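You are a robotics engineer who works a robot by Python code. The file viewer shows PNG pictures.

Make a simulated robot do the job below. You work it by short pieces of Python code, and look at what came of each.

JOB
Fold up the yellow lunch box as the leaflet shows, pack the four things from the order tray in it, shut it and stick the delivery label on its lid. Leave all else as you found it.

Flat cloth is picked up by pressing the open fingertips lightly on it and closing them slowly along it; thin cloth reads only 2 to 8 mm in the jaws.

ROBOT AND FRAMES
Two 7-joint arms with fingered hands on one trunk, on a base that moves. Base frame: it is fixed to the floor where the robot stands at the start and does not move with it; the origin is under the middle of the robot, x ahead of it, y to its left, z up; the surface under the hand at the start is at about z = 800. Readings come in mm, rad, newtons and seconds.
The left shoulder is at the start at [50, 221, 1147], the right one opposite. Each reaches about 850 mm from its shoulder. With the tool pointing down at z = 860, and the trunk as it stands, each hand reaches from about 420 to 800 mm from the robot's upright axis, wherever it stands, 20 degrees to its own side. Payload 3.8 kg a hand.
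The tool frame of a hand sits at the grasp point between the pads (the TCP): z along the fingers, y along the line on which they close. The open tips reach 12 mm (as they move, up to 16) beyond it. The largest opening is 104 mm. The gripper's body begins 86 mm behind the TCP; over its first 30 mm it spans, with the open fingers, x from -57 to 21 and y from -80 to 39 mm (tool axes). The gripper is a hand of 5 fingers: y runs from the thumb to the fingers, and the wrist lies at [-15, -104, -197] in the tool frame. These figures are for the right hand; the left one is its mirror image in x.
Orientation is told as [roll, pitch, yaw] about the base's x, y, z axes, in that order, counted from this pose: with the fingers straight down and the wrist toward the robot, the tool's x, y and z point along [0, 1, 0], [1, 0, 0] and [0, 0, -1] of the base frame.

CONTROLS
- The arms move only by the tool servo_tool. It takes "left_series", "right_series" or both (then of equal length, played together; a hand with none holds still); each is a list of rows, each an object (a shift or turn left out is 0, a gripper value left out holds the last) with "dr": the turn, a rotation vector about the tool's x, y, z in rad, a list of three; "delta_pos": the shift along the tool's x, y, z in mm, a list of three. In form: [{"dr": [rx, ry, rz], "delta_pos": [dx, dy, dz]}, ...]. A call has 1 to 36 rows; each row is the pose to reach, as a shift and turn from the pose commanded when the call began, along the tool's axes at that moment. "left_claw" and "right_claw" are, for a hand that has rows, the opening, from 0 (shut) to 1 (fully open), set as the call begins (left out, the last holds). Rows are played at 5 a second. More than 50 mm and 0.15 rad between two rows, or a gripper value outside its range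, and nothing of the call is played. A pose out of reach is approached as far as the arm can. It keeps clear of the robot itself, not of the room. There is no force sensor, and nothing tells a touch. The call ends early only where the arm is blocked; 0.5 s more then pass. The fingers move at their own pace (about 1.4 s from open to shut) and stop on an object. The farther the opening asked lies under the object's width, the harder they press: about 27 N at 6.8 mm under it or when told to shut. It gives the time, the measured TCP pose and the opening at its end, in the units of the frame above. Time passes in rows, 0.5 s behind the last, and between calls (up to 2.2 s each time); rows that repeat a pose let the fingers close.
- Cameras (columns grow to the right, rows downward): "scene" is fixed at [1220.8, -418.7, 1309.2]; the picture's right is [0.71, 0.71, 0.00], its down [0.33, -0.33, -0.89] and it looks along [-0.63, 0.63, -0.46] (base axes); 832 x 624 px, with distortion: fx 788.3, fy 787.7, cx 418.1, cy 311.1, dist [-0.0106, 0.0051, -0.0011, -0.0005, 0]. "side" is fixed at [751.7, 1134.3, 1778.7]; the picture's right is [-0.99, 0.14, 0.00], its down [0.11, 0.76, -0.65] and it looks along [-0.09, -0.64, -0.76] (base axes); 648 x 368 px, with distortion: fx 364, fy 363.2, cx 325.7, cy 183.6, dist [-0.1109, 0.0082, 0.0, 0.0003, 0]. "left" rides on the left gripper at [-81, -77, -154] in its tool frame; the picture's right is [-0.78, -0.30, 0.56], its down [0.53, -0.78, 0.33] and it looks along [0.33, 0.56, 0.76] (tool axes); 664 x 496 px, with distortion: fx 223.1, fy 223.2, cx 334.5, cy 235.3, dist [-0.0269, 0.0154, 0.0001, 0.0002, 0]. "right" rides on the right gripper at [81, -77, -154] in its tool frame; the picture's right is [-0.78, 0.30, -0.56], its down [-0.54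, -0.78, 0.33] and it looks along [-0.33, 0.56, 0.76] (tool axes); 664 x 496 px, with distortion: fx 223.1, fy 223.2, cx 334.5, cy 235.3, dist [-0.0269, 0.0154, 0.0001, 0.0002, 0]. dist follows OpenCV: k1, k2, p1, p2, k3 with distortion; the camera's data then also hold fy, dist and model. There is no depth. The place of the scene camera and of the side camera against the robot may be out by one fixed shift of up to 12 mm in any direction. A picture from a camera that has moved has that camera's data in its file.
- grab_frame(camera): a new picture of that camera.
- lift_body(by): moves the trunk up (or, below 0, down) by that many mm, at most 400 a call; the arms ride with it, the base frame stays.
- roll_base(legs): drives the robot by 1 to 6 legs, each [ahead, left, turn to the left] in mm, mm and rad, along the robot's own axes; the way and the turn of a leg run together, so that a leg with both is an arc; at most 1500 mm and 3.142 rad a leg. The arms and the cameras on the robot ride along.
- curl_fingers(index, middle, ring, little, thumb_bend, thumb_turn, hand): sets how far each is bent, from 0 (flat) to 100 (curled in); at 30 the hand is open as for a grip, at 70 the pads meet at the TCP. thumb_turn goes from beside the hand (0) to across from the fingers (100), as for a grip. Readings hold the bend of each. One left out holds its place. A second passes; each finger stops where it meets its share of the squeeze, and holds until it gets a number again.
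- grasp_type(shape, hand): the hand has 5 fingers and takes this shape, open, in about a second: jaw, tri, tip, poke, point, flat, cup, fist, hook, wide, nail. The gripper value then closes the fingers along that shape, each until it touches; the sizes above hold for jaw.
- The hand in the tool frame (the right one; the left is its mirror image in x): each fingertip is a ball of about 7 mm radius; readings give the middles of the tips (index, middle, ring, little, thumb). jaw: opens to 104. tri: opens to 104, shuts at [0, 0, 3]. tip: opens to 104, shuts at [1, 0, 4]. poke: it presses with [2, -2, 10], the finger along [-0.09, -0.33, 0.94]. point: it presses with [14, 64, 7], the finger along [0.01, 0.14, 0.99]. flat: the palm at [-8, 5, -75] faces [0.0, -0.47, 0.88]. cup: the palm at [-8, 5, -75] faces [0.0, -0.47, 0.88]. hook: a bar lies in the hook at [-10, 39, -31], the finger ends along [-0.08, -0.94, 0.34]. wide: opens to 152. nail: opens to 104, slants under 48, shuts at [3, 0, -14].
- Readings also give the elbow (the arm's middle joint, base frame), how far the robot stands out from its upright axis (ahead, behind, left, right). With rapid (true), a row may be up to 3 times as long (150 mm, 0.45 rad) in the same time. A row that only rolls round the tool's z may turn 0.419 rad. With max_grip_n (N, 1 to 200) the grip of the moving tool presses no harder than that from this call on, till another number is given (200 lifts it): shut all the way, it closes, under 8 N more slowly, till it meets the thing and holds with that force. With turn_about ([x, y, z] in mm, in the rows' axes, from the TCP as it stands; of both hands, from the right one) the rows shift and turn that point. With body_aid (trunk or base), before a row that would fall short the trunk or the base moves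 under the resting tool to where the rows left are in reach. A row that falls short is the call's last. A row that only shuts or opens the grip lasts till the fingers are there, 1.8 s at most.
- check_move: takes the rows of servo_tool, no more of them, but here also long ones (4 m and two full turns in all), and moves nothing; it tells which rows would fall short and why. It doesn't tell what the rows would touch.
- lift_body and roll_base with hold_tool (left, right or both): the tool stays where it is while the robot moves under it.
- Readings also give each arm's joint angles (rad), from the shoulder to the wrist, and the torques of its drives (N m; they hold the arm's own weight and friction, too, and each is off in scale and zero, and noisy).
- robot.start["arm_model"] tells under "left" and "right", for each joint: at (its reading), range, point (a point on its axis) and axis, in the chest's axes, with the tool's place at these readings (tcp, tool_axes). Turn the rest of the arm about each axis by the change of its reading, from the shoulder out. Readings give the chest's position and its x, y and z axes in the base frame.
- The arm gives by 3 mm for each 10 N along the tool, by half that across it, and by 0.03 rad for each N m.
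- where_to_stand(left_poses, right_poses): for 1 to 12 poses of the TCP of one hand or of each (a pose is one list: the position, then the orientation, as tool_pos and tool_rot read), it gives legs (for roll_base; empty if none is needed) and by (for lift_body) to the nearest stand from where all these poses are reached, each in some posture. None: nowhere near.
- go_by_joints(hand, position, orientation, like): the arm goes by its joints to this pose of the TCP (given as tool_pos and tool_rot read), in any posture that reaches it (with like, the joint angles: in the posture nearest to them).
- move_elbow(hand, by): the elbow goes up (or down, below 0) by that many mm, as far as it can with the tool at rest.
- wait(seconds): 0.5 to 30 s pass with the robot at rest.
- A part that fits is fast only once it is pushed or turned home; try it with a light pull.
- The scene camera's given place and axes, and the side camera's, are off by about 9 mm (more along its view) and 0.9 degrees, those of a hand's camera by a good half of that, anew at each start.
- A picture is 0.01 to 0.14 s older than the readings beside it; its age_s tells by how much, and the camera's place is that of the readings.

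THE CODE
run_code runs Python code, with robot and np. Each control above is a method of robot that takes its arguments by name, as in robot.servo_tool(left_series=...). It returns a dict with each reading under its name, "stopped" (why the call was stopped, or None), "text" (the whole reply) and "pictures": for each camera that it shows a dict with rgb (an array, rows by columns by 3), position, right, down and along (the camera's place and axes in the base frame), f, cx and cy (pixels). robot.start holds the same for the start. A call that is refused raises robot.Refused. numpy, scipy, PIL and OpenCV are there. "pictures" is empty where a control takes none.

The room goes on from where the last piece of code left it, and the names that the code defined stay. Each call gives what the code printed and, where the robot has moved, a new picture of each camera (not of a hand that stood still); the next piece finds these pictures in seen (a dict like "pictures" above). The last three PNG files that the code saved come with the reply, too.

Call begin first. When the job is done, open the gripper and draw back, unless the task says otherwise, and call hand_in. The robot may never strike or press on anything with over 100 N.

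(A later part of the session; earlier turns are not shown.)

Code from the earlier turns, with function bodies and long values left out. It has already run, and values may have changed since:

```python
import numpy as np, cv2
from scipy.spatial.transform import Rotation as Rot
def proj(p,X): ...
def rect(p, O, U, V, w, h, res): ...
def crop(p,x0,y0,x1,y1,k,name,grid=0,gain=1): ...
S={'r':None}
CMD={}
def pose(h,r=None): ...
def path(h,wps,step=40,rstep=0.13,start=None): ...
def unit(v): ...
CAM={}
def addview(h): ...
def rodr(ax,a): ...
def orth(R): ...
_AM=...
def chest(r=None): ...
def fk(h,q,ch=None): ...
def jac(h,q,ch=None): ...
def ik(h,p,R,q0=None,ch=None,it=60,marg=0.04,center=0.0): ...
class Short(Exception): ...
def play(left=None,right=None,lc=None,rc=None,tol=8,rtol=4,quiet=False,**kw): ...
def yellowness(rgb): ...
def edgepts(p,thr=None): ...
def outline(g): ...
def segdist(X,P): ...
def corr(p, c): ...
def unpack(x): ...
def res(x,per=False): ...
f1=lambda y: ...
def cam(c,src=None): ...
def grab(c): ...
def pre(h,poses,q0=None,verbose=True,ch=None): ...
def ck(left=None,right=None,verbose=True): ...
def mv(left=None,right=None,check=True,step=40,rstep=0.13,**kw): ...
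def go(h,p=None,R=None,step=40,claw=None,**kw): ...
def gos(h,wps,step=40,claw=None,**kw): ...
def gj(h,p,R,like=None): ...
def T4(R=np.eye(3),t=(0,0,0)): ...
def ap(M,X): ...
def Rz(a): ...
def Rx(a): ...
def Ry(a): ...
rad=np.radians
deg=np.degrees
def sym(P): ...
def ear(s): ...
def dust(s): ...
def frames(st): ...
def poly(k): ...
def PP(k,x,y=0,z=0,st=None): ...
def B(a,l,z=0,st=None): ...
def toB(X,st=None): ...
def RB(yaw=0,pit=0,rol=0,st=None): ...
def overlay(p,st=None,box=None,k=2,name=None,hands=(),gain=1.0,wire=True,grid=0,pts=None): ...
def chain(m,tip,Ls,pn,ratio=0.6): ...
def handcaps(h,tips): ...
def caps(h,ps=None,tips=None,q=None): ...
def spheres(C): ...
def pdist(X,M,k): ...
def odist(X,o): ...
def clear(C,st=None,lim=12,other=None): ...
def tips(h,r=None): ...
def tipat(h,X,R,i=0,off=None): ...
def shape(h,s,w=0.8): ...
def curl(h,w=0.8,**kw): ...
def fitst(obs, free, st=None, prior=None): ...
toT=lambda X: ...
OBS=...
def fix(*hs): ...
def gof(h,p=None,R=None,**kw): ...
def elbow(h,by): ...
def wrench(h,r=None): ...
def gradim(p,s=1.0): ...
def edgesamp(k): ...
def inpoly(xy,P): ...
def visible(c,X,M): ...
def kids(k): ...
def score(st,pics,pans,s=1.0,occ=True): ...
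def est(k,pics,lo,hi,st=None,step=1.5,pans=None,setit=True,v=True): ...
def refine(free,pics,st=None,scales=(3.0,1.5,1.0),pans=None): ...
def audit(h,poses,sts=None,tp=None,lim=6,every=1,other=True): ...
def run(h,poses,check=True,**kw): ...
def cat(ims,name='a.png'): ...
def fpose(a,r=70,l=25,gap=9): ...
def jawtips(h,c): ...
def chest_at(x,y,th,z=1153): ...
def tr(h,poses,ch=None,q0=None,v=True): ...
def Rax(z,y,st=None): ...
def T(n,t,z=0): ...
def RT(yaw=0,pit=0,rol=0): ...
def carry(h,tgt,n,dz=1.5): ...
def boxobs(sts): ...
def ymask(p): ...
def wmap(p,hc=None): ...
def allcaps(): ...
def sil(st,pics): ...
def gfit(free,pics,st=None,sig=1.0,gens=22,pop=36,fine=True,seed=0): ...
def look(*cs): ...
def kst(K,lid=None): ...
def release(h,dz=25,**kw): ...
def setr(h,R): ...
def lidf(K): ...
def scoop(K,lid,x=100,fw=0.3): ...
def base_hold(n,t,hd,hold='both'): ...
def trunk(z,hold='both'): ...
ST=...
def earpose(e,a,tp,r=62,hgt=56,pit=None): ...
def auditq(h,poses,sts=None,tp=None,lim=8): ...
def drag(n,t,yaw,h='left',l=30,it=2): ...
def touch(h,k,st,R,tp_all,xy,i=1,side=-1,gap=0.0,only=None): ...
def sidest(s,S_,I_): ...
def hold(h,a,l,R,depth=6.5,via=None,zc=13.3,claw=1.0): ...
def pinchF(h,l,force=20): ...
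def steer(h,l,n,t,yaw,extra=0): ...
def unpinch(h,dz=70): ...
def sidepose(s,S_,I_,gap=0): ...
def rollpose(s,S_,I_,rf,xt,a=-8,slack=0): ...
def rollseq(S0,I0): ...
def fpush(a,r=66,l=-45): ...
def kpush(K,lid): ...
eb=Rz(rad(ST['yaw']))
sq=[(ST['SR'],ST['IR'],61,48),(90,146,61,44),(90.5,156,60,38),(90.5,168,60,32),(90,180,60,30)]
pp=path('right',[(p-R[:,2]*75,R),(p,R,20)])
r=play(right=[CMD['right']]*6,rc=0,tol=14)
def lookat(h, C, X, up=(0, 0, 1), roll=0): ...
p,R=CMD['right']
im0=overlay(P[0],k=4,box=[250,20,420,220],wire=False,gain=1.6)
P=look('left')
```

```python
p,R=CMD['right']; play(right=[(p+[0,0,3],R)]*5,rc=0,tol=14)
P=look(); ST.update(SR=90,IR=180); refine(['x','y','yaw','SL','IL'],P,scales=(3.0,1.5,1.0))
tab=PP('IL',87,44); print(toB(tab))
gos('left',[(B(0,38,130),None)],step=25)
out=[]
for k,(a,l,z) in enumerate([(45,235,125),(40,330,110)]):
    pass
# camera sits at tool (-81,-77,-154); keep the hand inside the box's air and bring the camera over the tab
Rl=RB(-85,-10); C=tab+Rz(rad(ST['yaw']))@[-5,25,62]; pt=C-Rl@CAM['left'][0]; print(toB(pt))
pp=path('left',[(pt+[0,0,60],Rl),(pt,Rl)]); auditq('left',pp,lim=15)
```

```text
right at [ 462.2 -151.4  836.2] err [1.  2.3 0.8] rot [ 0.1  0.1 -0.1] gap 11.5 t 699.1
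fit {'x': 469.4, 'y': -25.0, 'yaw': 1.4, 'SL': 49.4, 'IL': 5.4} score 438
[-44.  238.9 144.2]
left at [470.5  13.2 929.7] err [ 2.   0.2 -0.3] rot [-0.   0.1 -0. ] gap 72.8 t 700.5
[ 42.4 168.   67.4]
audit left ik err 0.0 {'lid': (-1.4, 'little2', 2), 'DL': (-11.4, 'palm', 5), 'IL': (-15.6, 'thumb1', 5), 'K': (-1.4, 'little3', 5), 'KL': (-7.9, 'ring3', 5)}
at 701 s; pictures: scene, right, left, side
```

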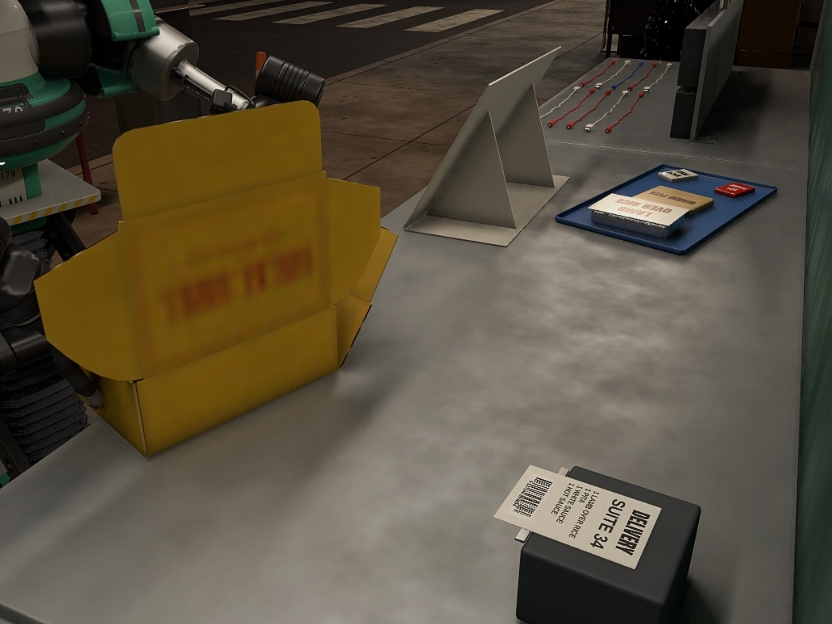

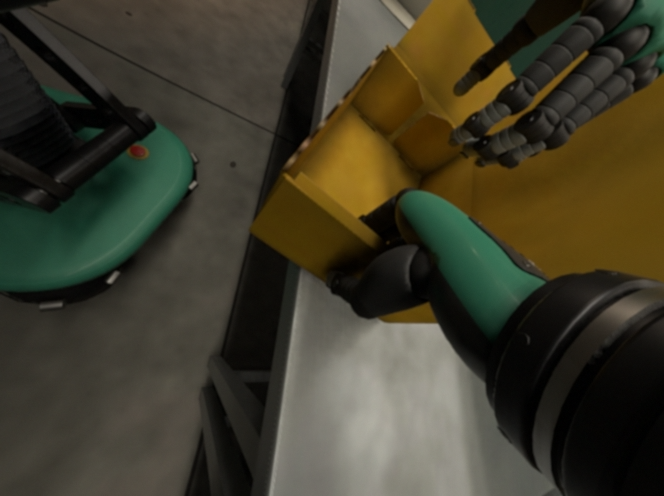

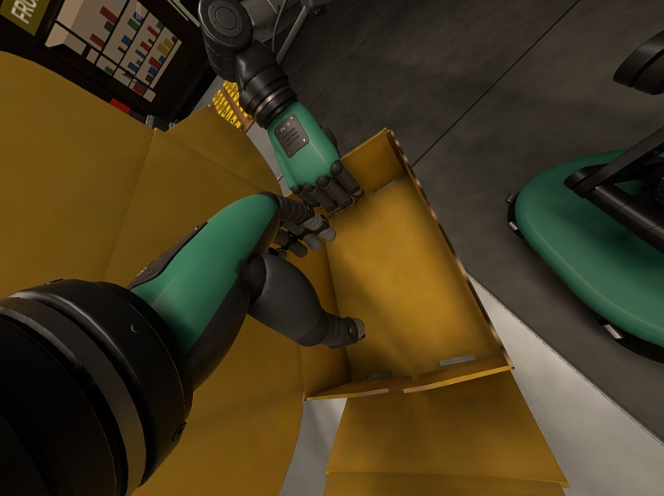

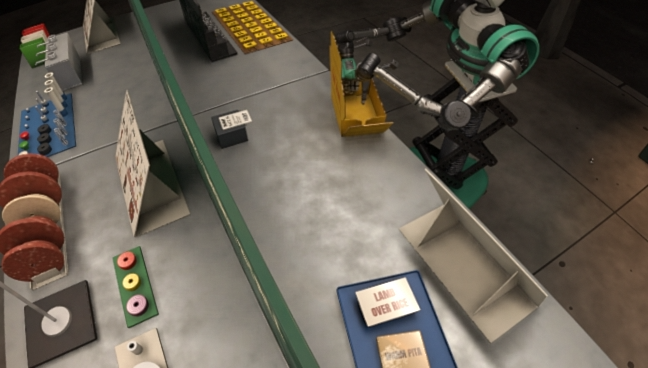

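```python
P=look()
print(ST)
import inspect
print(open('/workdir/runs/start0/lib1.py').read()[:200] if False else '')
import os
print(os.listdir('/workdir/runs/start0'))
from PIL import Image
cat([P[0]['rgb']])
Image.fromarray(P[2]['rgb']).resize((1328,992),Image.LANCZOS).save('l.png')
Image.fromarray(P[3]['rgb']).resize((1328,992),Image.LANCZOS).save('r.png')
print(S['r']['text'][:3000])
```

```text
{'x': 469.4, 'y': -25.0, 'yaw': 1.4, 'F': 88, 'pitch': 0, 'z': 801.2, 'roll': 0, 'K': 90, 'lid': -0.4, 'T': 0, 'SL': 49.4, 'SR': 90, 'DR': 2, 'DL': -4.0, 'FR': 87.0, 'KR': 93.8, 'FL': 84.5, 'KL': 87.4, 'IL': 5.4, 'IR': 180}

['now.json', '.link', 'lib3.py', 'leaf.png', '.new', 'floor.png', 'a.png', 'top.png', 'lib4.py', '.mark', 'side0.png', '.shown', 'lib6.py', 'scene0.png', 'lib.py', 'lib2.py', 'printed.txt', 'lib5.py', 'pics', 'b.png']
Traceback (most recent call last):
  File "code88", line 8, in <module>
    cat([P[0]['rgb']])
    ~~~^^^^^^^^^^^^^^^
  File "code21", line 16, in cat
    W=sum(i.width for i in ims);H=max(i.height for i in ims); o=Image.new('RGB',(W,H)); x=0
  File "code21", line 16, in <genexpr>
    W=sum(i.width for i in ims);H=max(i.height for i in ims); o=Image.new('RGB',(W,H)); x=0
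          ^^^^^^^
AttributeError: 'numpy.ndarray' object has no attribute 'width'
at 701 s; pictures: none, as the robot has not moved
```

```python
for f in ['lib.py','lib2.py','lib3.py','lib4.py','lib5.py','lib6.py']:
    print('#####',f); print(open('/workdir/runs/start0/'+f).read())
Image.fromarray(P[0]['rgb']).resize((1664,1248),Image.LANCZOS).save('s.png')
Image.fromarray(P[2]['rgb']).resize((1328,992),Image.LANCZOS).save('l.png')
Image.fromarray(P[3]['rgb']).resize((1328,992),Image.LANCZOS).save('r.png')
```

```text
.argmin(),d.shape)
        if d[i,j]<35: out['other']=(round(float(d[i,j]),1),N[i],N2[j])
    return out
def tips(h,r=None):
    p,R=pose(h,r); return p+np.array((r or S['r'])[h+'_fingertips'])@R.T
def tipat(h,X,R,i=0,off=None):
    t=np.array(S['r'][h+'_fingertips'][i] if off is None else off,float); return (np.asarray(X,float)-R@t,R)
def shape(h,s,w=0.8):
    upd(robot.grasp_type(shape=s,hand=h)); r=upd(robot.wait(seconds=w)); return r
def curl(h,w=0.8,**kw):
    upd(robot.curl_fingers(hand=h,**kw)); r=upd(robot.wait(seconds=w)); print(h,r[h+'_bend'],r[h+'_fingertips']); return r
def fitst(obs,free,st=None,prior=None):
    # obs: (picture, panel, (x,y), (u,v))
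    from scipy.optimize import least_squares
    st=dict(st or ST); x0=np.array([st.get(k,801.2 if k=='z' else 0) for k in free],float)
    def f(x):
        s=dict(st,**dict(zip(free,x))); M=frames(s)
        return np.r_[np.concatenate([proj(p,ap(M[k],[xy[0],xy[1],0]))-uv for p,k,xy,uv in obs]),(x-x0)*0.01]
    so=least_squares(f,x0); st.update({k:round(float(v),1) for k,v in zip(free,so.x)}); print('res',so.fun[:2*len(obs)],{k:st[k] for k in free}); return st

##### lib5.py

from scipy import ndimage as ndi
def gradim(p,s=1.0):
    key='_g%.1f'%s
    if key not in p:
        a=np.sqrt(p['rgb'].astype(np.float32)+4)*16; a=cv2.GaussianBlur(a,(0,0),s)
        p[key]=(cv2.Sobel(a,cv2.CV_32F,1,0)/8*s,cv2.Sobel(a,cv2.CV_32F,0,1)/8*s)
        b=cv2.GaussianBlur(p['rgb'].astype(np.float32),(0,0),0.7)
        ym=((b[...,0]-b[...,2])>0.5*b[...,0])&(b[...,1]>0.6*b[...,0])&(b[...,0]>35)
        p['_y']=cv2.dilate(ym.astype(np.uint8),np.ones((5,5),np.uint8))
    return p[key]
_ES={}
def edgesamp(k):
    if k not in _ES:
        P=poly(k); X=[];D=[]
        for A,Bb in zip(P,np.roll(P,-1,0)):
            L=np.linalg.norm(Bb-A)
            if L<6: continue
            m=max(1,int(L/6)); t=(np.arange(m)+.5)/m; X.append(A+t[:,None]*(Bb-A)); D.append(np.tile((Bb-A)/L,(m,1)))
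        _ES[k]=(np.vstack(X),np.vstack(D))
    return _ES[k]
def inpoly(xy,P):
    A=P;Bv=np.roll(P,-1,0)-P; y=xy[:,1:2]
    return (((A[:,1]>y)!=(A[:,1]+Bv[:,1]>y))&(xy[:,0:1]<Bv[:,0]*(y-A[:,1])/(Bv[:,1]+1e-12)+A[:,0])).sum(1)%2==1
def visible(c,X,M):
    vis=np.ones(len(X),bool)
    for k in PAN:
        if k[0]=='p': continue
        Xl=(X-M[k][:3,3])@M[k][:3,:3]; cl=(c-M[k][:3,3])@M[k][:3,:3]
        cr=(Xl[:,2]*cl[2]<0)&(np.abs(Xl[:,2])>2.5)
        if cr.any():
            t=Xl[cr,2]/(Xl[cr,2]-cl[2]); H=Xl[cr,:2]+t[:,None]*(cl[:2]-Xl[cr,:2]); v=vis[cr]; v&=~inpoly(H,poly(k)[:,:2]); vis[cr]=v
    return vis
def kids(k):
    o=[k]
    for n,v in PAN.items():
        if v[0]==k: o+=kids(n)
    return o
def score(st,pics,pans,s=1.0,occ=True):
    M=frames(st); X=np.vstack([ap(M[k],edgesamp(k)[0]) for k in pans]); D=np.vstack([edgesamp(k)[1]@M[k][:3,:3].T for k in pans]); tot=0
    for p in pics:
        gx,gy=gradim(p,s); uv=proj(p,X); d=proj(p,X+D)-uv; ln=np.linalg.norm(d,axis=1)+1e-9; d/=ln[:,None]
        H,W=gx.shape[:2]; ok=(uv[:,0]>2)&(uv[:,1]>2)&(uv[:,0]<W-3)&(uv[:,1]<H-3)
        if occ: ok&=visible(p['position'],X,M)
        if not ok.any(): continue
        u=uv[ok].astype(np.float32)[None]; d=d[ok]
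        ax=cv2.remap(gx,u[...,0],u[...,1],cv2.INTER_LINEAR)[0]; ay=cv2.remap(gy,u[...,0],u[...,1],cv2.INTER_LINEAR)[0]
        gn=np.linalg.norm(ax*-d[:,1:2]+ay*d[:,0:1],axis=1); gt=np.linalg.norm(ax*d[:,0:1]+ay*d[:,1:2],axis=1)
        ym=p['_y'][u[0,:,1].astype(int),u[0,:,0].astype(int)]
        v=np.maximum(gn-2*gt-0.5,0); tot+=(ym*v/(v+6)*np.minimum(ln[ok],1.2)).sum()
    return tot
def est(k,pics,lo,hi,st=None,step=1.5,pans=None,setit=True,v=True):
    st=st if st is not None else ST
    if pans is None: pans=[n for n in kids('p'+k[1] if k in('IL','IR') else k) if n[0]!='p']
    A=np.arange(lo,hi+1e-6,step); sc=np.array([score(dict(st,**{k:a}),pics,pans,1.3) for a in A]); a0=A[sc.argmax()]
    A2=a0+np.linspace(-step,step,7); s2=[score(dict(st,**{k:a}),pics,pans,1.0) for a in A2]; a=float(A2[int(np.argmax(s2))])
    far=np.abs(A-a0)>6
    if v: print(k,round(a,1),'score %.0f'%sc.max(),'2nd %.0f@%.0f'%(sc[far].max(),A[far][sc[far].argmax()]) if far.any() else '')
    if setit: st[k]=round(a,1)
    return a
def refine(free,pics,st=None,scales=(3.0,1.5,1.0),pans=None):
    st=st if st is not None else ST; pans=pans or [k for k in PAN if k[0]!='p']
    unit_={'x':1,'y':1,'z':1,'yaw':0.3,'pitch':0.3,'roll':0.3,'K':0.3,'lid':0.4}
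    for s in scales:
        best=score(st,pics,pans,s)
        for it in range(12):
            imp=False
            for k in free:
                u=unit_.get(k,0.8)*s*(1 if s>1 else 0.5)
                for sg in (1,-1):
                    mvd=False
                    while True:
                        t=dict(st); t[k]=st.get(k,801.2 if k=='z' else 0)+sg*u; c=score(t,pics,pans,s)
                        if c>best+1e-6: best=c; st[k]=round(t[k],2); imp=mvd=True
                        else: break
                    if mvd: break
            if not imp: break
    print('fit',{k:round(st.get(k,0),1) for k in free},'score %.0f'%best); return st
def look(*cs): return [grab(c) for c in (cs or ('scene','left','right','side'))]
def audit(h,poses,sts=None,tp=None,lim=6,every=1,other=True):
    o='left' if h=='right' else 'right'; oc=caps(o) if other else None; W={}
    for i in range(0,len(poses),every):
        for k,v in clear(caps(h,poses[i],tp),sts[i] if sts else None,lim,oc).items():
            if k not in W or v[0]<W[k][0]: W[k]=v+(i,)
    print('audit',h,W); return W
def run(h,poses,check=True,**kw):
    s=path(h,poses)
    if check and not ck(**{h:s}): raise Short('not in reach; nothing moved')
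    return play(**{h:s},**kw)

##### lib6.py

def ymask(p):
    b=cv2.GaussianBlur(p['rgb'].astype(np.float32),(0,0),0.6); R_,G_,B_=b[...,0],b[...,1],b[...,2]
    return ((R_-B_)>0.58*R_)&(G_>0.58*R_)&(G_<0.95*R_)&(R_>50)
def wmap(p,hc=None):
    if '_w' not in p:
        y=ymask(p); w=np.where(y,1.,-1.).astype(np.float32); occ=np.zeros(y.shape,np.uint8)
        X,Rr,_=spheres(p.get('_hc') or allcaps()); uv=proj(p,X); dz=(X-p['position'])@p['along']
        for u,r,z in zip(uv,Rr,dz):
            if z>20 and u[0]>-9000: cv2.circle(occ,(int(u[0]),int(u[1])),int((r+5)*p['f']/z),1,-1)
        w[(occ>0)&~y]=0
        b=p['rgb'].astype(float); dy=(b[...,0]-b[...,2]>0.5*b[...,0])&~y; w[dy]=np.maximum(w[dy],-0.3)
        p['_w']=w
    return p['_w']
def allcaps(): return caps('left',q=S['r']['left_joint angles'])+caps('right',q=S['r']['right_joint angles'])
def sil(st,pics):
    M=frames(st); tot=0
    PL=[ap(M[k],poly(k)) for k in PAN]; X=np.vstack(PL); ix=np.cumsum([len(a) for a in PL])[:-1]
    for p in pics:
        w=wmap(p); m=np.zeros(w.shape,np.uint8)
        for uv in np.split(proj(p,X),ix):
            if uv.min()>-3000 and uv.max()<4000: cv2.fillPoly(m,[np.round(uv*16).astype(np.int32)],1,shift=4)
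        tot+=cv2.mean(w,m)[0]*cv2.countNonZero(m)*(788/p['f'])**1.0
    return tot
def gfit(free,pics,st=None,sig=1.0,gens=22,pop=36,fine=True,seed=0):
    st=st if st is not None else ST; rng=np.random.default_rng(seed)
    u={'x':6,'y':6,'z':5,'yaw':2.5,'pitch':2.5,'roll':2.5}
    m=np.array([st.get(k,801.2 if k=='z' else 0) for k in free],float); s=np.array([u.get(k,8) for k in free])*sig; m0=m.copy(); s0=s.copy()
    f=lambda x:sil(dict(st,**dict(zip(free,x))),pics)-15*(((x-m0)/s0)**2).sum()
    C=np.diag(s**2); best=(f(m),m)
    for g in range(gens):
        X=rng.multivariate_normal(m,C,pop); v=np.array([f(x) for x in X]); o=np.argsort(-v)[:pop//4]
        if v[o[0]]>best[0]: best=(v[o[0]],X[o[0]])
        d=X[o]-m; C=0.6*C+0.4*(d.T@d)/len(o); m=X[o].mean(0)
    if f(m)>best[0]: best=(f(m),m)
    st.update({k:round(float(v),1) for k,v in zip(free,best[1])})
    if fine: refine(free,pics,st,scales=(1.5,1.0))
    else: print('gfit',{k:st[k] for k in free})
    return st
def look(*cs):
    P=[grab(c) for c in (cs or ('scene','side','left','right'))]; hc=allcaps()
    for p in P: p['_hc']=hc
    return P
at 701 s; pictures: s.png, l.png, r.png
```

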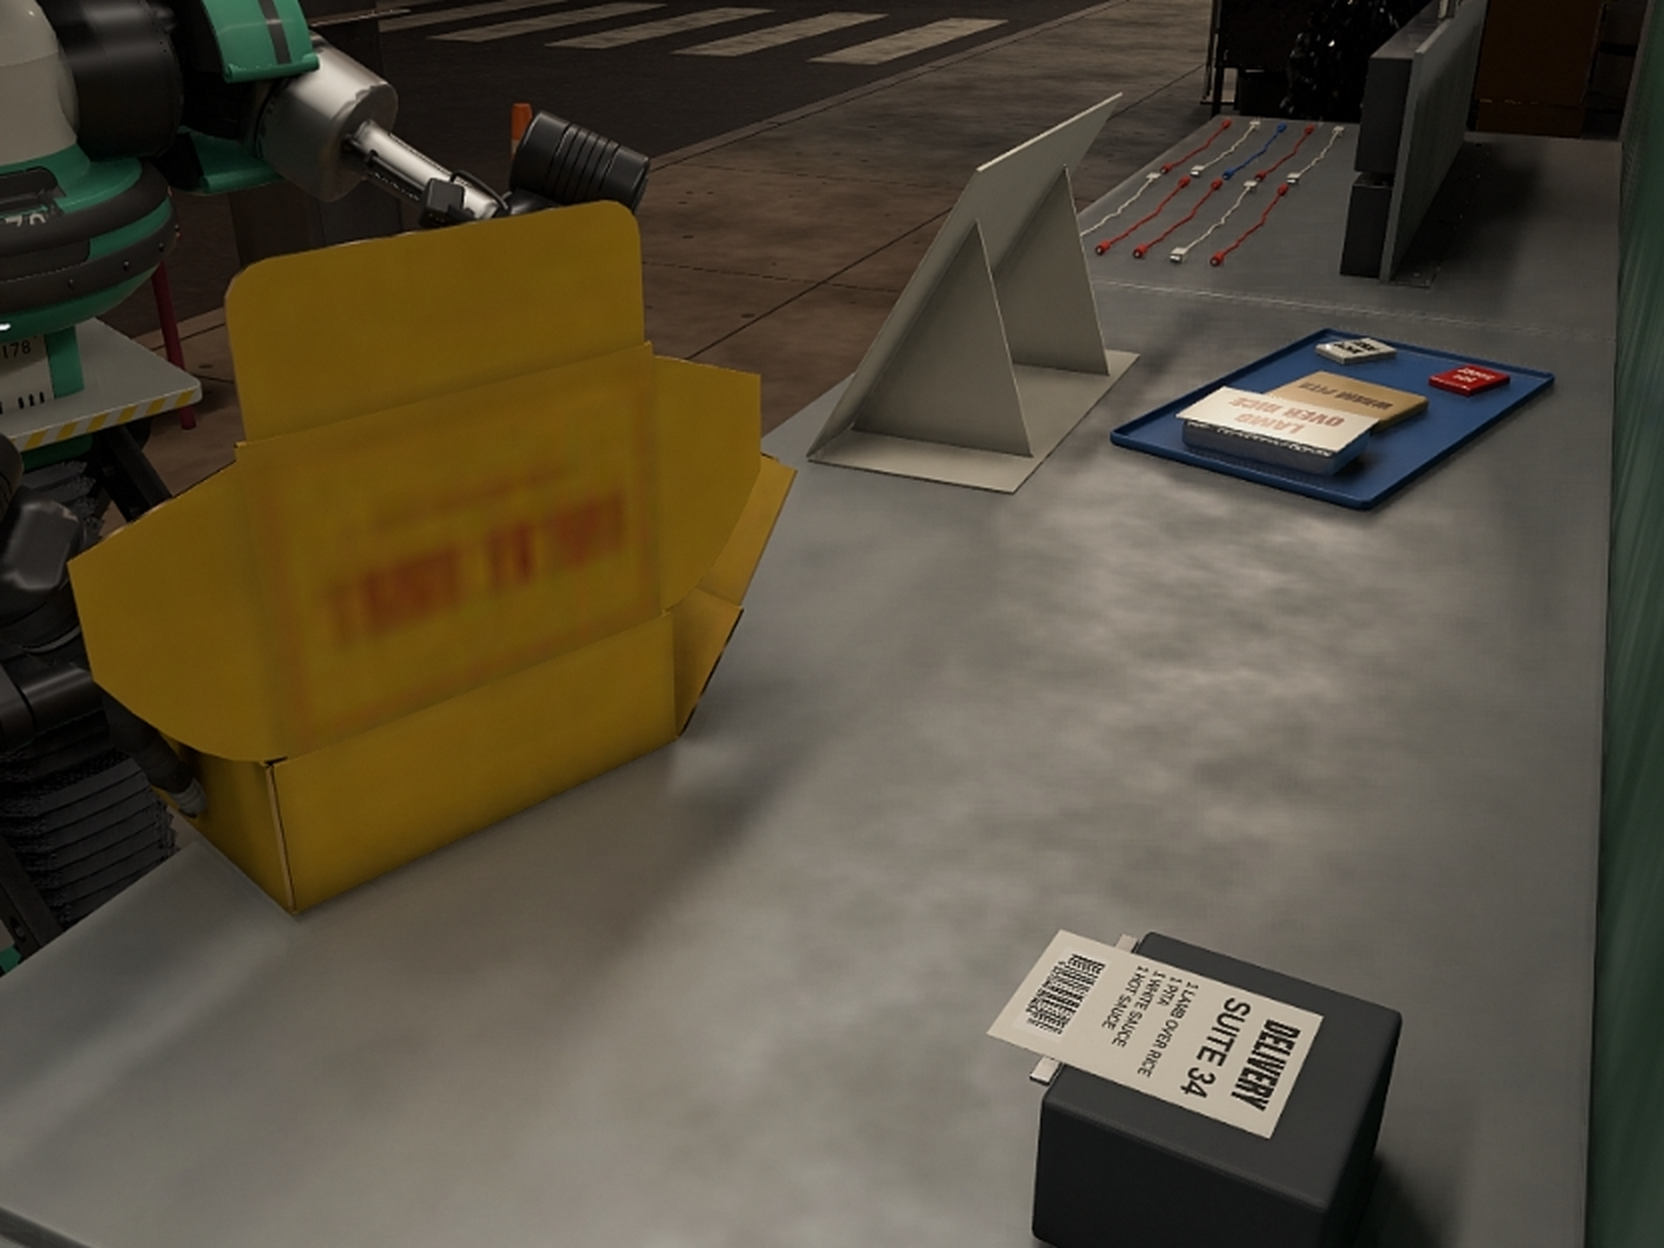

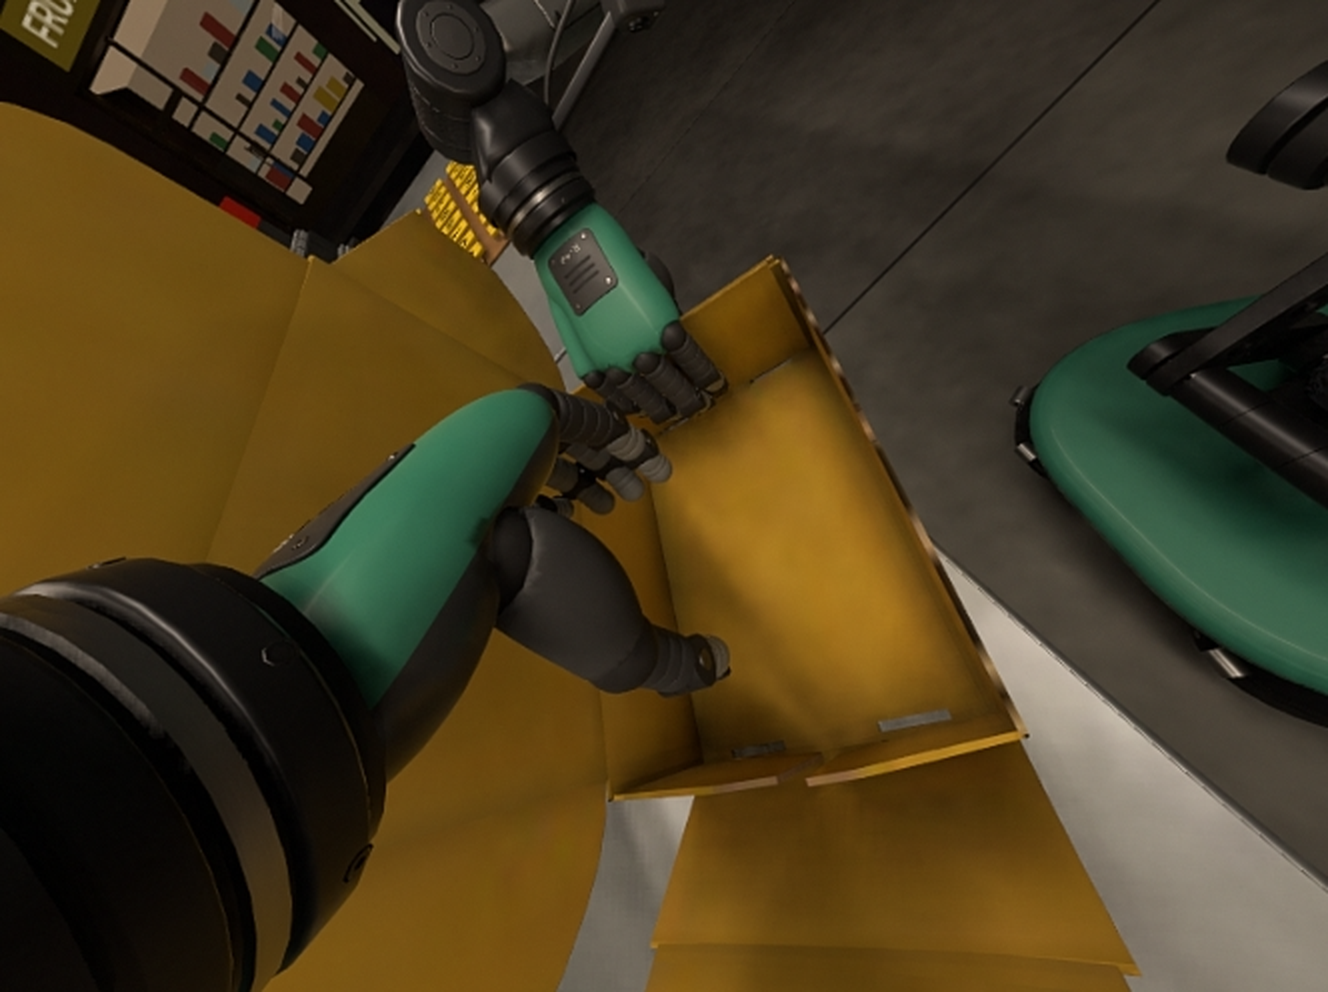

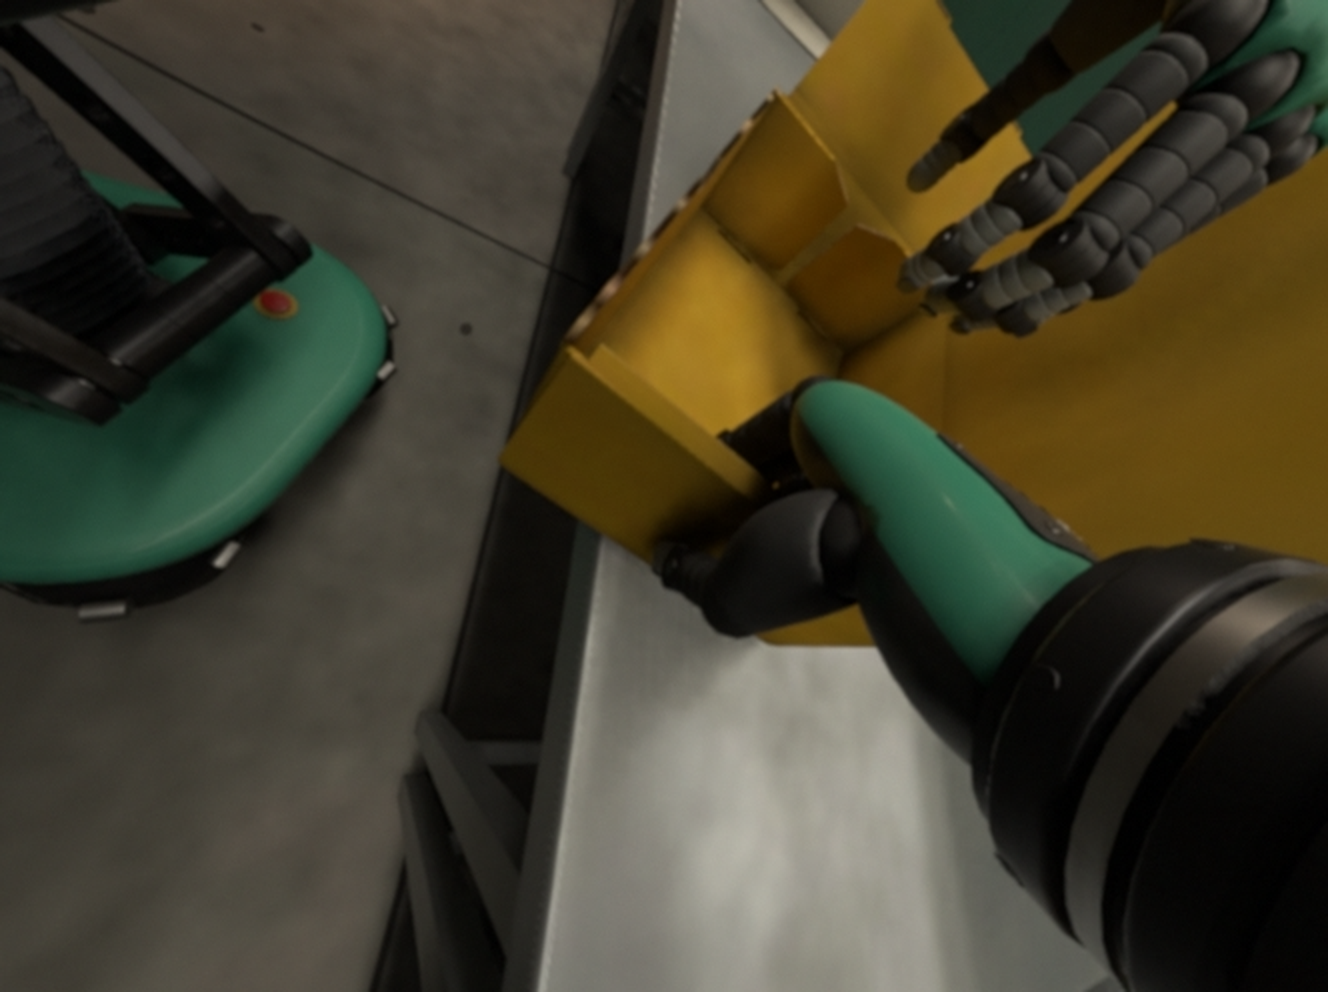

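```python
import inspect
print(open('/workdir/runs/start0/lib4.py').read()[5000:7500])
refine(['x','y','yaw','F','K','lid','SL','IL','FL','KL','DR','DL'],P,scales=(2.0,1.0))
print(toT(B(-28,-121,0)),toT(B(-62,-121,0)),toT(B(-84,-127,0)))
print(CAM['left']); print(OBS if 'OBS' in globals() else '')
print(S['r']['right_finger_gap'],toB(tips('right')))
print(S['r']['left_joint angles'],_AM['left']['rng'])
```

```text
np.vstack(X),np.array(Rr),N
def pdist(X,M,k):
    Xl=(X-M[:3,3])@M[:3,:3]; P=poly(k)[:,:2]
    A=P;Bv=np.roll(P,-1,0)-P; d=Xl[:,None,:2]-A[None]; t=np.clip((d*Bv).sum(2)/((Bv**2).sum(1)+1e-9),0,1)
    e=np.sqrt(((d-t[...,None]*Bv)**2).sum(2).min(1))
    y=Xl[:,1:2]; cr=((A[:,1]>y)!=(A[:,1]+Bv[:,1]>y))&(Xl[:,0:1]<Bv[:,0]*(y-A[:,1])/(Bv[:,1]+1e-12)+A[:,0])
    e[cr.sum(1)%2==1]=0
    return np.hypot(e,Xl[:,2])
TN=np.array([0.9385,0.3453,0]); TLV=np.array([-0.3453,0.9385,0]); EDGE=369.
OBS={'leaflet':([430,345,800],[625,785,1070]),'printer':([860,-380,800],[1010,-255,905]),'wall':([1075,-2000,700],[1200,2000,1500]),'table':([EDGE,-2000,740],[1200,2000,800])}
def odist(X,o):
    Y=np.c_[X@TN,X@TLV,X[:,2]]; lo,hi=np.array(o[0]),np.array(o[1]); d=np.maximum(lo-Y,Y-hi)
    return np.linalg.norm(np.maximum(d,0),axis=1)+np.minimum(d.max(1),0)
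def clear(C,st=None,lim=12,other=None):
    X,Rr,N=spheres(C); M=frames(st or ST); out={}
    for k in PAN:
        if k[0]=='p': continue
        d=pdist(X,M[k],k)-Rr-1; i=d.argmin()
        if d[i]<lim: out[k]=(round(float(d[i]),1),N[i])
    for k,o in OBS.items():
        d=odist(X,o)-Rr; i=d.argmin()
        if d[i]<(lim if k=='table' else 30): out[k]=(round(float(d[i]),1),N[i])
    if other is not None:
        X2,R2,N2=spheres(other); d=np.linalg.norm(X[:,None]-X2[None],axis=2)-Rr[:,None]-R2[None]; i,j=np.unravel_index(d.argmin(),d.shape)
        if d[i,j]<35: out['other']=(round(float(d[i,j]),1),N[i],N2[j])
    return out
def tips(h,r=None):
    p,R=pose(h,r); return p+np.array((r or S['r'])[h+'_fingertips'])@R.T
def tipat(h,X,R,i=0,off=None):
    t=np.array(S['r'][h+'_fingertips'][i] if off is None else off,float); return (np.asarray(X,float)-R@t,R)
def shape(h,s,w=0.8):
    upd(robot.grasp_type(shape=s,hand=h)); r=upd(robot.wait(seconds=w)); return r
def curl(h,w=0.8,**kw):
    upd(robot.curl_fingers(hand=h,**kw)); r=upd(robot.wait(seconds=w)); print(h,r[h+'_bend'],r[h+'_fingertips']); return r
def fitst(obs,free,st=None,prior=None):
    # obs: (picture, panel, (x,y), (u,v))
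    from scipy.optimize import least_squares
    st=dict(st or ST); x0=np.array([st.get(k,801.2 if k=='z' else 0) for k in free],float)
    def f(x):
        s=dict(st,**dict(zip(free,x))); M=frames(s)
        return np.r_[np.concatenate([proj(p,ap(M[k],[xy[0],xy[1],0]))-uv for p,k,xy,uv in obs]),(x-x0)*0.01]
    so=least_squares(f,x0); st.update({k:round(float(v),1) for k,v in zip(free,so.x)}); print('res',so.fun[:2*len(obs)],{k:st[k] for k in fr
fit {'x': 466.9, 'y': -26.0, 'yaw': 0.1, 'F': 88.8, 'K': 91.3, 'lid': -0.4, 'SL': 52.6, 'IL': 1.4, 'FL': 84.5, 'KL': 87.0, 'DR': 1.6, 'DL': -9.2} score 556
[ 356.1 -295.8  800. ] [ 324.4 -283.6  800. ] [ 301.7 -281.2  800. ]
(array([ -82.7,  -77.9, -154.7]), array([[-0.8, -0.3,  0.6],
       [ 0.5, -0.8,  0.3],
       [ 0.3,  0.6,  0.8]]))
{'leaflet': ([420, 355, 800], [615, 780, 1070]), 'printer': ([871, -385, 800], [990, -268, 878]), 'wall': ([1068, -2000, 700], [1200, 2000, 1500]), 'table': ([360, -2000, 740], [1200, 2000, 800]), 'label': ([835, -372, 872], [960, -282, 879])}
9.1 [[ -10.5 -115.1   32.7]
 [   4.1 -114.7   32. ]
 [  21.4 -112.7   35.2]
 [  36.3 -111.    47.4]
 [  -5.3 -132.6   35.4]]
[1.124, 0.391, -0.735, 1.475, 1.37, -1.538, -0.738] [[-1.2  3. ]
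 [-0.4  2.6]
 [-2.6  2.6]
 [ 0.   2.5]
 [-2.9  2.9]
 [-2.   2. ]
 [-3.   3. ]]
at 701 s; pictures: none, as the robot has not moved
```

```python
def occl(h,ps,X,tp=None):
    p,R=ps; C=p+R@CAM[h][0]; Xs,Rr,N=spheres([c for c in caps(h,ps,tp) if c[3]!='cam'])
    o='left' if h=='right' else 'right'; X2,R2,_=spheres(caps(o)); Xs=np.vstack([Xs,X2]); Rr=np.r_[Rr,R2]
    d=X-C; L=np.linalg.norm(d); d=d/L; t=np.clip((Xs-C)@d,0,L); return (np.linalg.norm(Xs-C-t[:,None]*d,axis=1)-Rr).min()
def findview(h,X,Cs,n=300,maxoff=42,lim=12,seed=0,tp=None,vis=True):
    rng=np.random.default_rng(seed); o='left' if h=='right' else 'right'; oc=caps(o,q=S['r'][o+'_joint angles']); res=[]; M=frames(ST)
    q0=np.array(S['r'][h+'_joint angles']); cp,cR=CAM[h]; Rn=CMD[h][1]
    for i in range(n):
        C=np.array(Cs[rng.integers(len(Cs))],float); d=unit(X-C)
        th=rad(maxoff)*np.sqrt(rng.random()); ph=rng.random()*6.283
        dc=np.array([np.sin(th)*np.cos(ph),np.sin(th)*np.sin(ph)*0.85,np.cos(th)]); dt=unit(dc@cR)
        ax=np.cross(dt,d); R=rodr(d,rng.random()*6.283)@rodr(unit(ax),np.arccos(np.clip(dt@d,-1,1)))
        rot=np.linalg.norm(Rot.from_matrix(Rn.T@R).as_rotvec())
        if rot>2.3: continue
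        ps=(C-R@cp,R)
        c=clear(caps(h,ps,tp),None,lim,oc)
        if any(v[0]<(22 if k=='other' else lim) for k,v in c.items()): continue
        if occl(h,ps,X,tp)<8: continue
        q,e1,e2=ik(h,ps[0],R,q0,marg=0.1)
        if e1>1 or e2>0.01: continue
        c=clear(caps(h,ps,tp,q=q),None,lim,oc)
        if any(v[0]<(22 if k=='other' else lim) for k,v in c.items()): continue
        res.append((np.linalg.norm(X-C)+25*np.abs(q-q0).max(),ps,q,toB(C),deg(th)))
    res.sort(key=lambda r:r[0])
    for r in res[:5]: print(round(r[0]),'C',r[3],'tcp',toB(r[1][0]),'off',round(r[4]),'q',r[2])
    return res
import time; t0=time.time()
X=B(-45,-121,0)
Cs=[B(a,l,z) for a in (-50,-35,-10) for l in (-50,-20,10,40) for z in (50,70,90,110)]
V1=findview('left',X,Cs,n=2500); print(time.time()-t0)
Cs=[B(a,l,z) for a in (-120,-140,-170) for l in (-120,-90,-60) for z in (-40,-60,-90)]
V2=findview('left',X,Cs,n=2500); print(time.time()-t0)
```

```text
37.13419580459595
166 C [-120.  -60.  -60.] tcp [ -32.5 -222.3   -6.9] off 38 q [ 0.5  0.1 -1.1  1.4 -0.7 -0.1 -1.3]
186 C [-170.  -90.  -40.] tcp [ -23.7 -207.8   -0.8] off 30 q [ 1.  -0.1 -1.8  1.3 -0.7 -1.1 -0.7]
197 C [-170.  -90.  -60.] tcp [ -25.9 -208.6  -15.2] off 38 q [ 0.7  0.  -1.5  1.4 -0.8 -0.8 -0.7]
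199 C [-170. -120.  -40.] tcp [ -46.2 -199.    83.5] off 35 q [ 0.8  0.  -1.6  1.4 -1.3 -1.  -0.2]
200 C [-170.  -90.  -60.] tcp [ -33.9 -199.7   19.1] off 25 q [ 0.9 -0.1 -1.9  1.2 -0.9 -1.2 -0.5]
68.83992743492126
at 701 s; pictures: none, as the robot has not moved
```

```python
X=PP('IL',86,44); print(toB(X),toB(PP('IL',86,-44)))
if toB(X)[0]>0: X=PP('IL',86,-44)
Xb=toB(X)
Cs=[B(*(Xb+np.array(d))) for d in [(-60,0,20),(-60,-20,30),(-50,-30,40),(-40,-40,50),(-70,0,0),(-60,20,20),(-30,-30,60),(-40,0,60),(0,-50,50)]]
V1=findview('left',X,Cs,n=900,maxoff=38)
```

```text
[-44.  235.4 145.9] [ 44.  235.4 145.9]
82 C [-104.   235.4  165.9] tcp [ 54.8 316.2  94.6] off 17 q [ 0.7  0.9 -0.5  1.8  0.6 -0.9 -0.2]
82 C [-104.   235.4  165.9] tcp [ 27.6 342.9  76.8] off 31 q [ 0.9  0.9 -0.8  1.8  0.6 -1.3 -0.3]
85 C [-94.  205.4 185.9] tcp [-65.7 365.5  84. ] off 36 q [ 1.3  0.8 -1.2  1.6  0.8 -1.9 -0.2]
85 C [-74.  205.4 205.9] tcp [-48.1 329.3  61.7] off 15 q [ 1.2  0.7 -1.   1.4  0.9 -1.8 -0.3]
86 C [-104.   255.4  165.9] tcp [ 46.9 327.3  71.6] off 35 q [ 0.5  0.9 -0.3  1.8  0.8 -0.8 -0.1]
at 701 s; pictures: none, as the robot has not moved
```

```python
ps=V1[1][1]
wp=[(B(-30,60,230),None),(B(-30,200,250),None),(ps[0]+[0,0,130],ps[1]),ps]
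s=path('left',wp,30)
W=audit('left',s,lim=10)
if not W:
    run('left',wp,check=False) if pre('left',s) else None
    p=grab('left'); uv=proj(p,X).astype(int); print(uv)
    crop(p,max(0,uv[0]-130),max(0,uv[1]-110),uv[0]+130,uv[1]+110,4,'a.png',gain=1.3)
```

```text
audit left {}
left worst [0.0, 0.0, 8.0] q end [1.36, 1.06, -1.36, 1.77, 0.78, -1.12, -0.12]
left at [495.3 317.4 876.8] err [1.1 0.5 0. ] rot [-0.2  0.1  0. ] gap 72.8 t 705.0
[268 129]
at 705 s; pictures: scene, left, side, a.png
```

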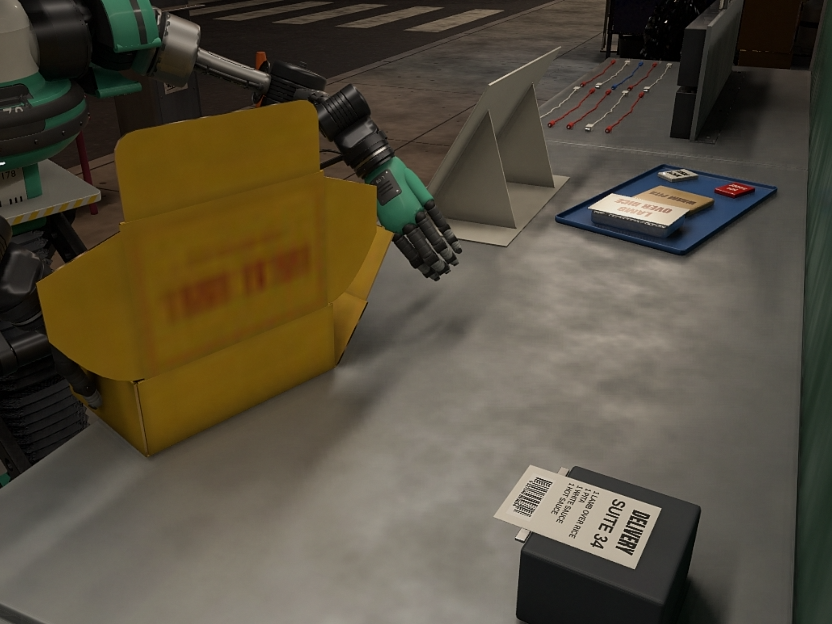

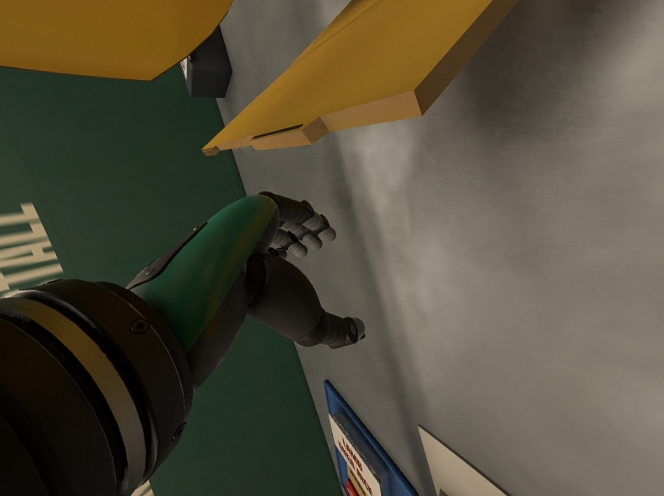

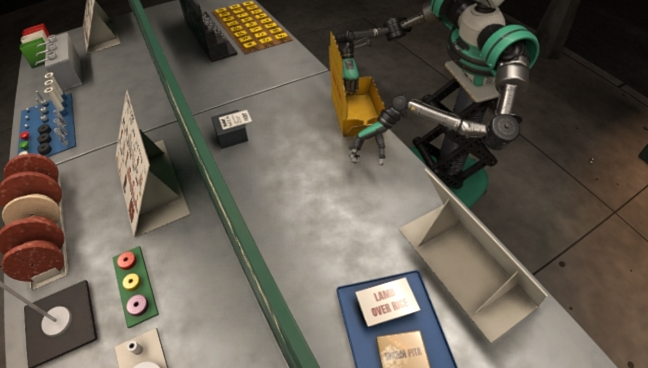

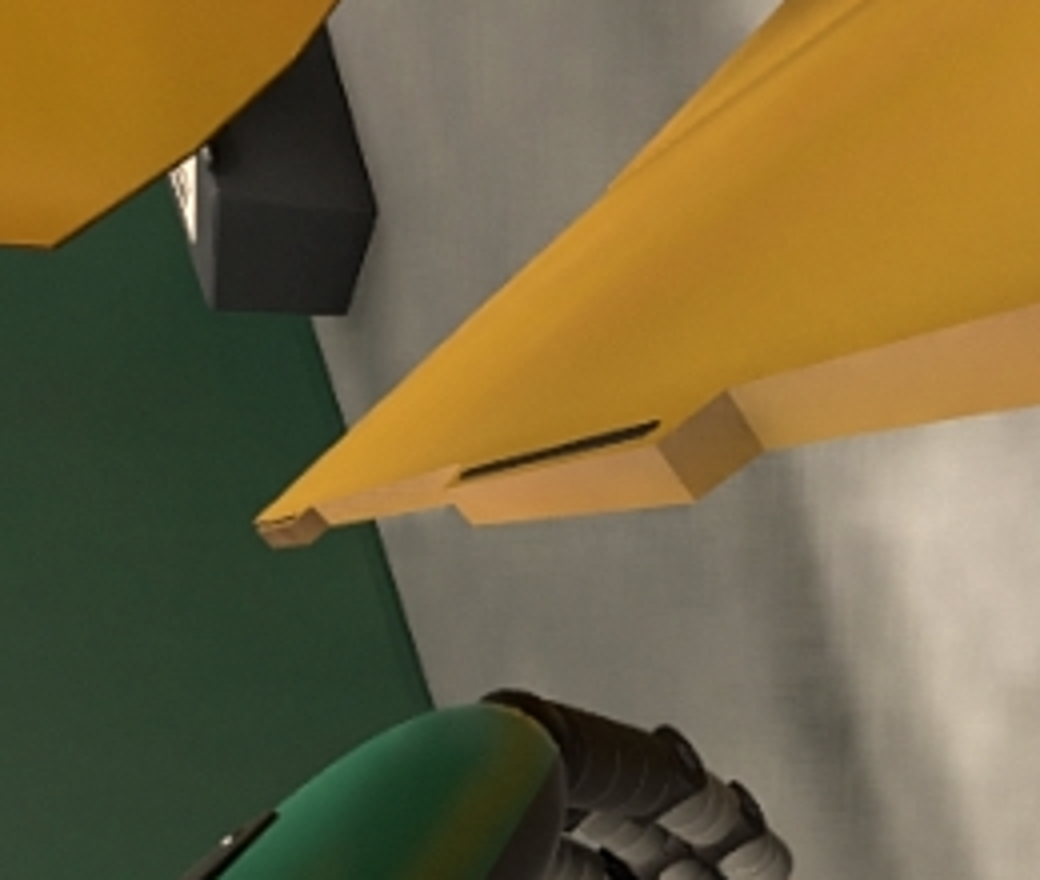

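```python
wp=[(ps[0]+[0,0,130],ps[1]),(B(-30,200,250),RB(-85)),(B(-20,60,230),None),(B(0,20,135),None)]
s=path('left',wp,30); W=audit('left',s,lim=8)
if not W: run('left',wp)
print(S['r']['right_fingertips'],S['r']['right_bend'],S['r']['right_finger_gap'])
p,R=CMD['right']; print(toB(p),toB(pose('right')[0]),(Rz(rad(-ST['yaw']))@R).round(2))
for dz in (0,-10,-15,-20,-23): print(dz,clear(caps('right',(p+[0,0,dz],R)),None,6))
P=look()
im=rect(P[2],B(90,-100,2.6),Rz(rad(ST['yaw']))@[-1,0,0],Rz(rad(ST['yaw']))@[0,-1,0],180,50,0.15)
Image.fromarray(np.clip(im*1.5,0,255).astype(np.uint8)).save('a.png')
```

```text
audit left {}
left at [466.4  -5.9 936.9] err [-0.5  0.1  1.9] rot [ 0.3  0.4 -0. ] gap 72.8 t 709.5
[[9.4, 8.9, 2.8], [-11.9, 9.8, 2.1], [-28.0, 9.0, 0.0], [-42.2, 8.5, -12.6], [0.7, -9.2, 0.8]] [70.0, 70.0, 69.0, 70.0, 66.0, 100.0] 9.2
[  -5.8 -127.7   35.4] [  -5.5 -126.    36.1] [[-1.  -0.1  0. ]
 [-0.1  1.  -0.1]
 [ 0.  -0.1 -1. ]]
0 {'FR': (-0.2, 'thumb3'), 'KR': (-6.7, 'middle3'), 'SR': (-0.2, 'index3'), 'IR': (-6.2, 'index3')}
-10 {'FR': (-0.2, 'thumb3'), 'KR': (-6.8, 'middle3'), 'SR': (-0.2, 'index3'), 'IR': (-6.2, 'index3')}
-15 {'FR': (-0.2, 'thumb3'), 'KR': (-6.8, 'middle3'), 'SR': (-0.2, 'index3'), 'IR': (-6.2, 'index3')}
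-20 {'base': (2.7, 'index3'), 'FR': (-0.2, 'thumb3'), 'KR': (-6.8, 'middle3'), 'SR': (-0.2, 'index3'), 'IR': (-6.2, 'index3'), 'table': (4.9, 'index3')}
-23 {'base': (-0.3, 'index3'), 'FR': (-0.2, 'thumb3'), 'KR': (-6.8, 'middle3'), 'SR': (-0.2, 'index3'), 'IR': (-6.2, 'index3'), 'table': (1.9, 'index3')}
at 709 s; pictures: scene, left, side, a.png
```

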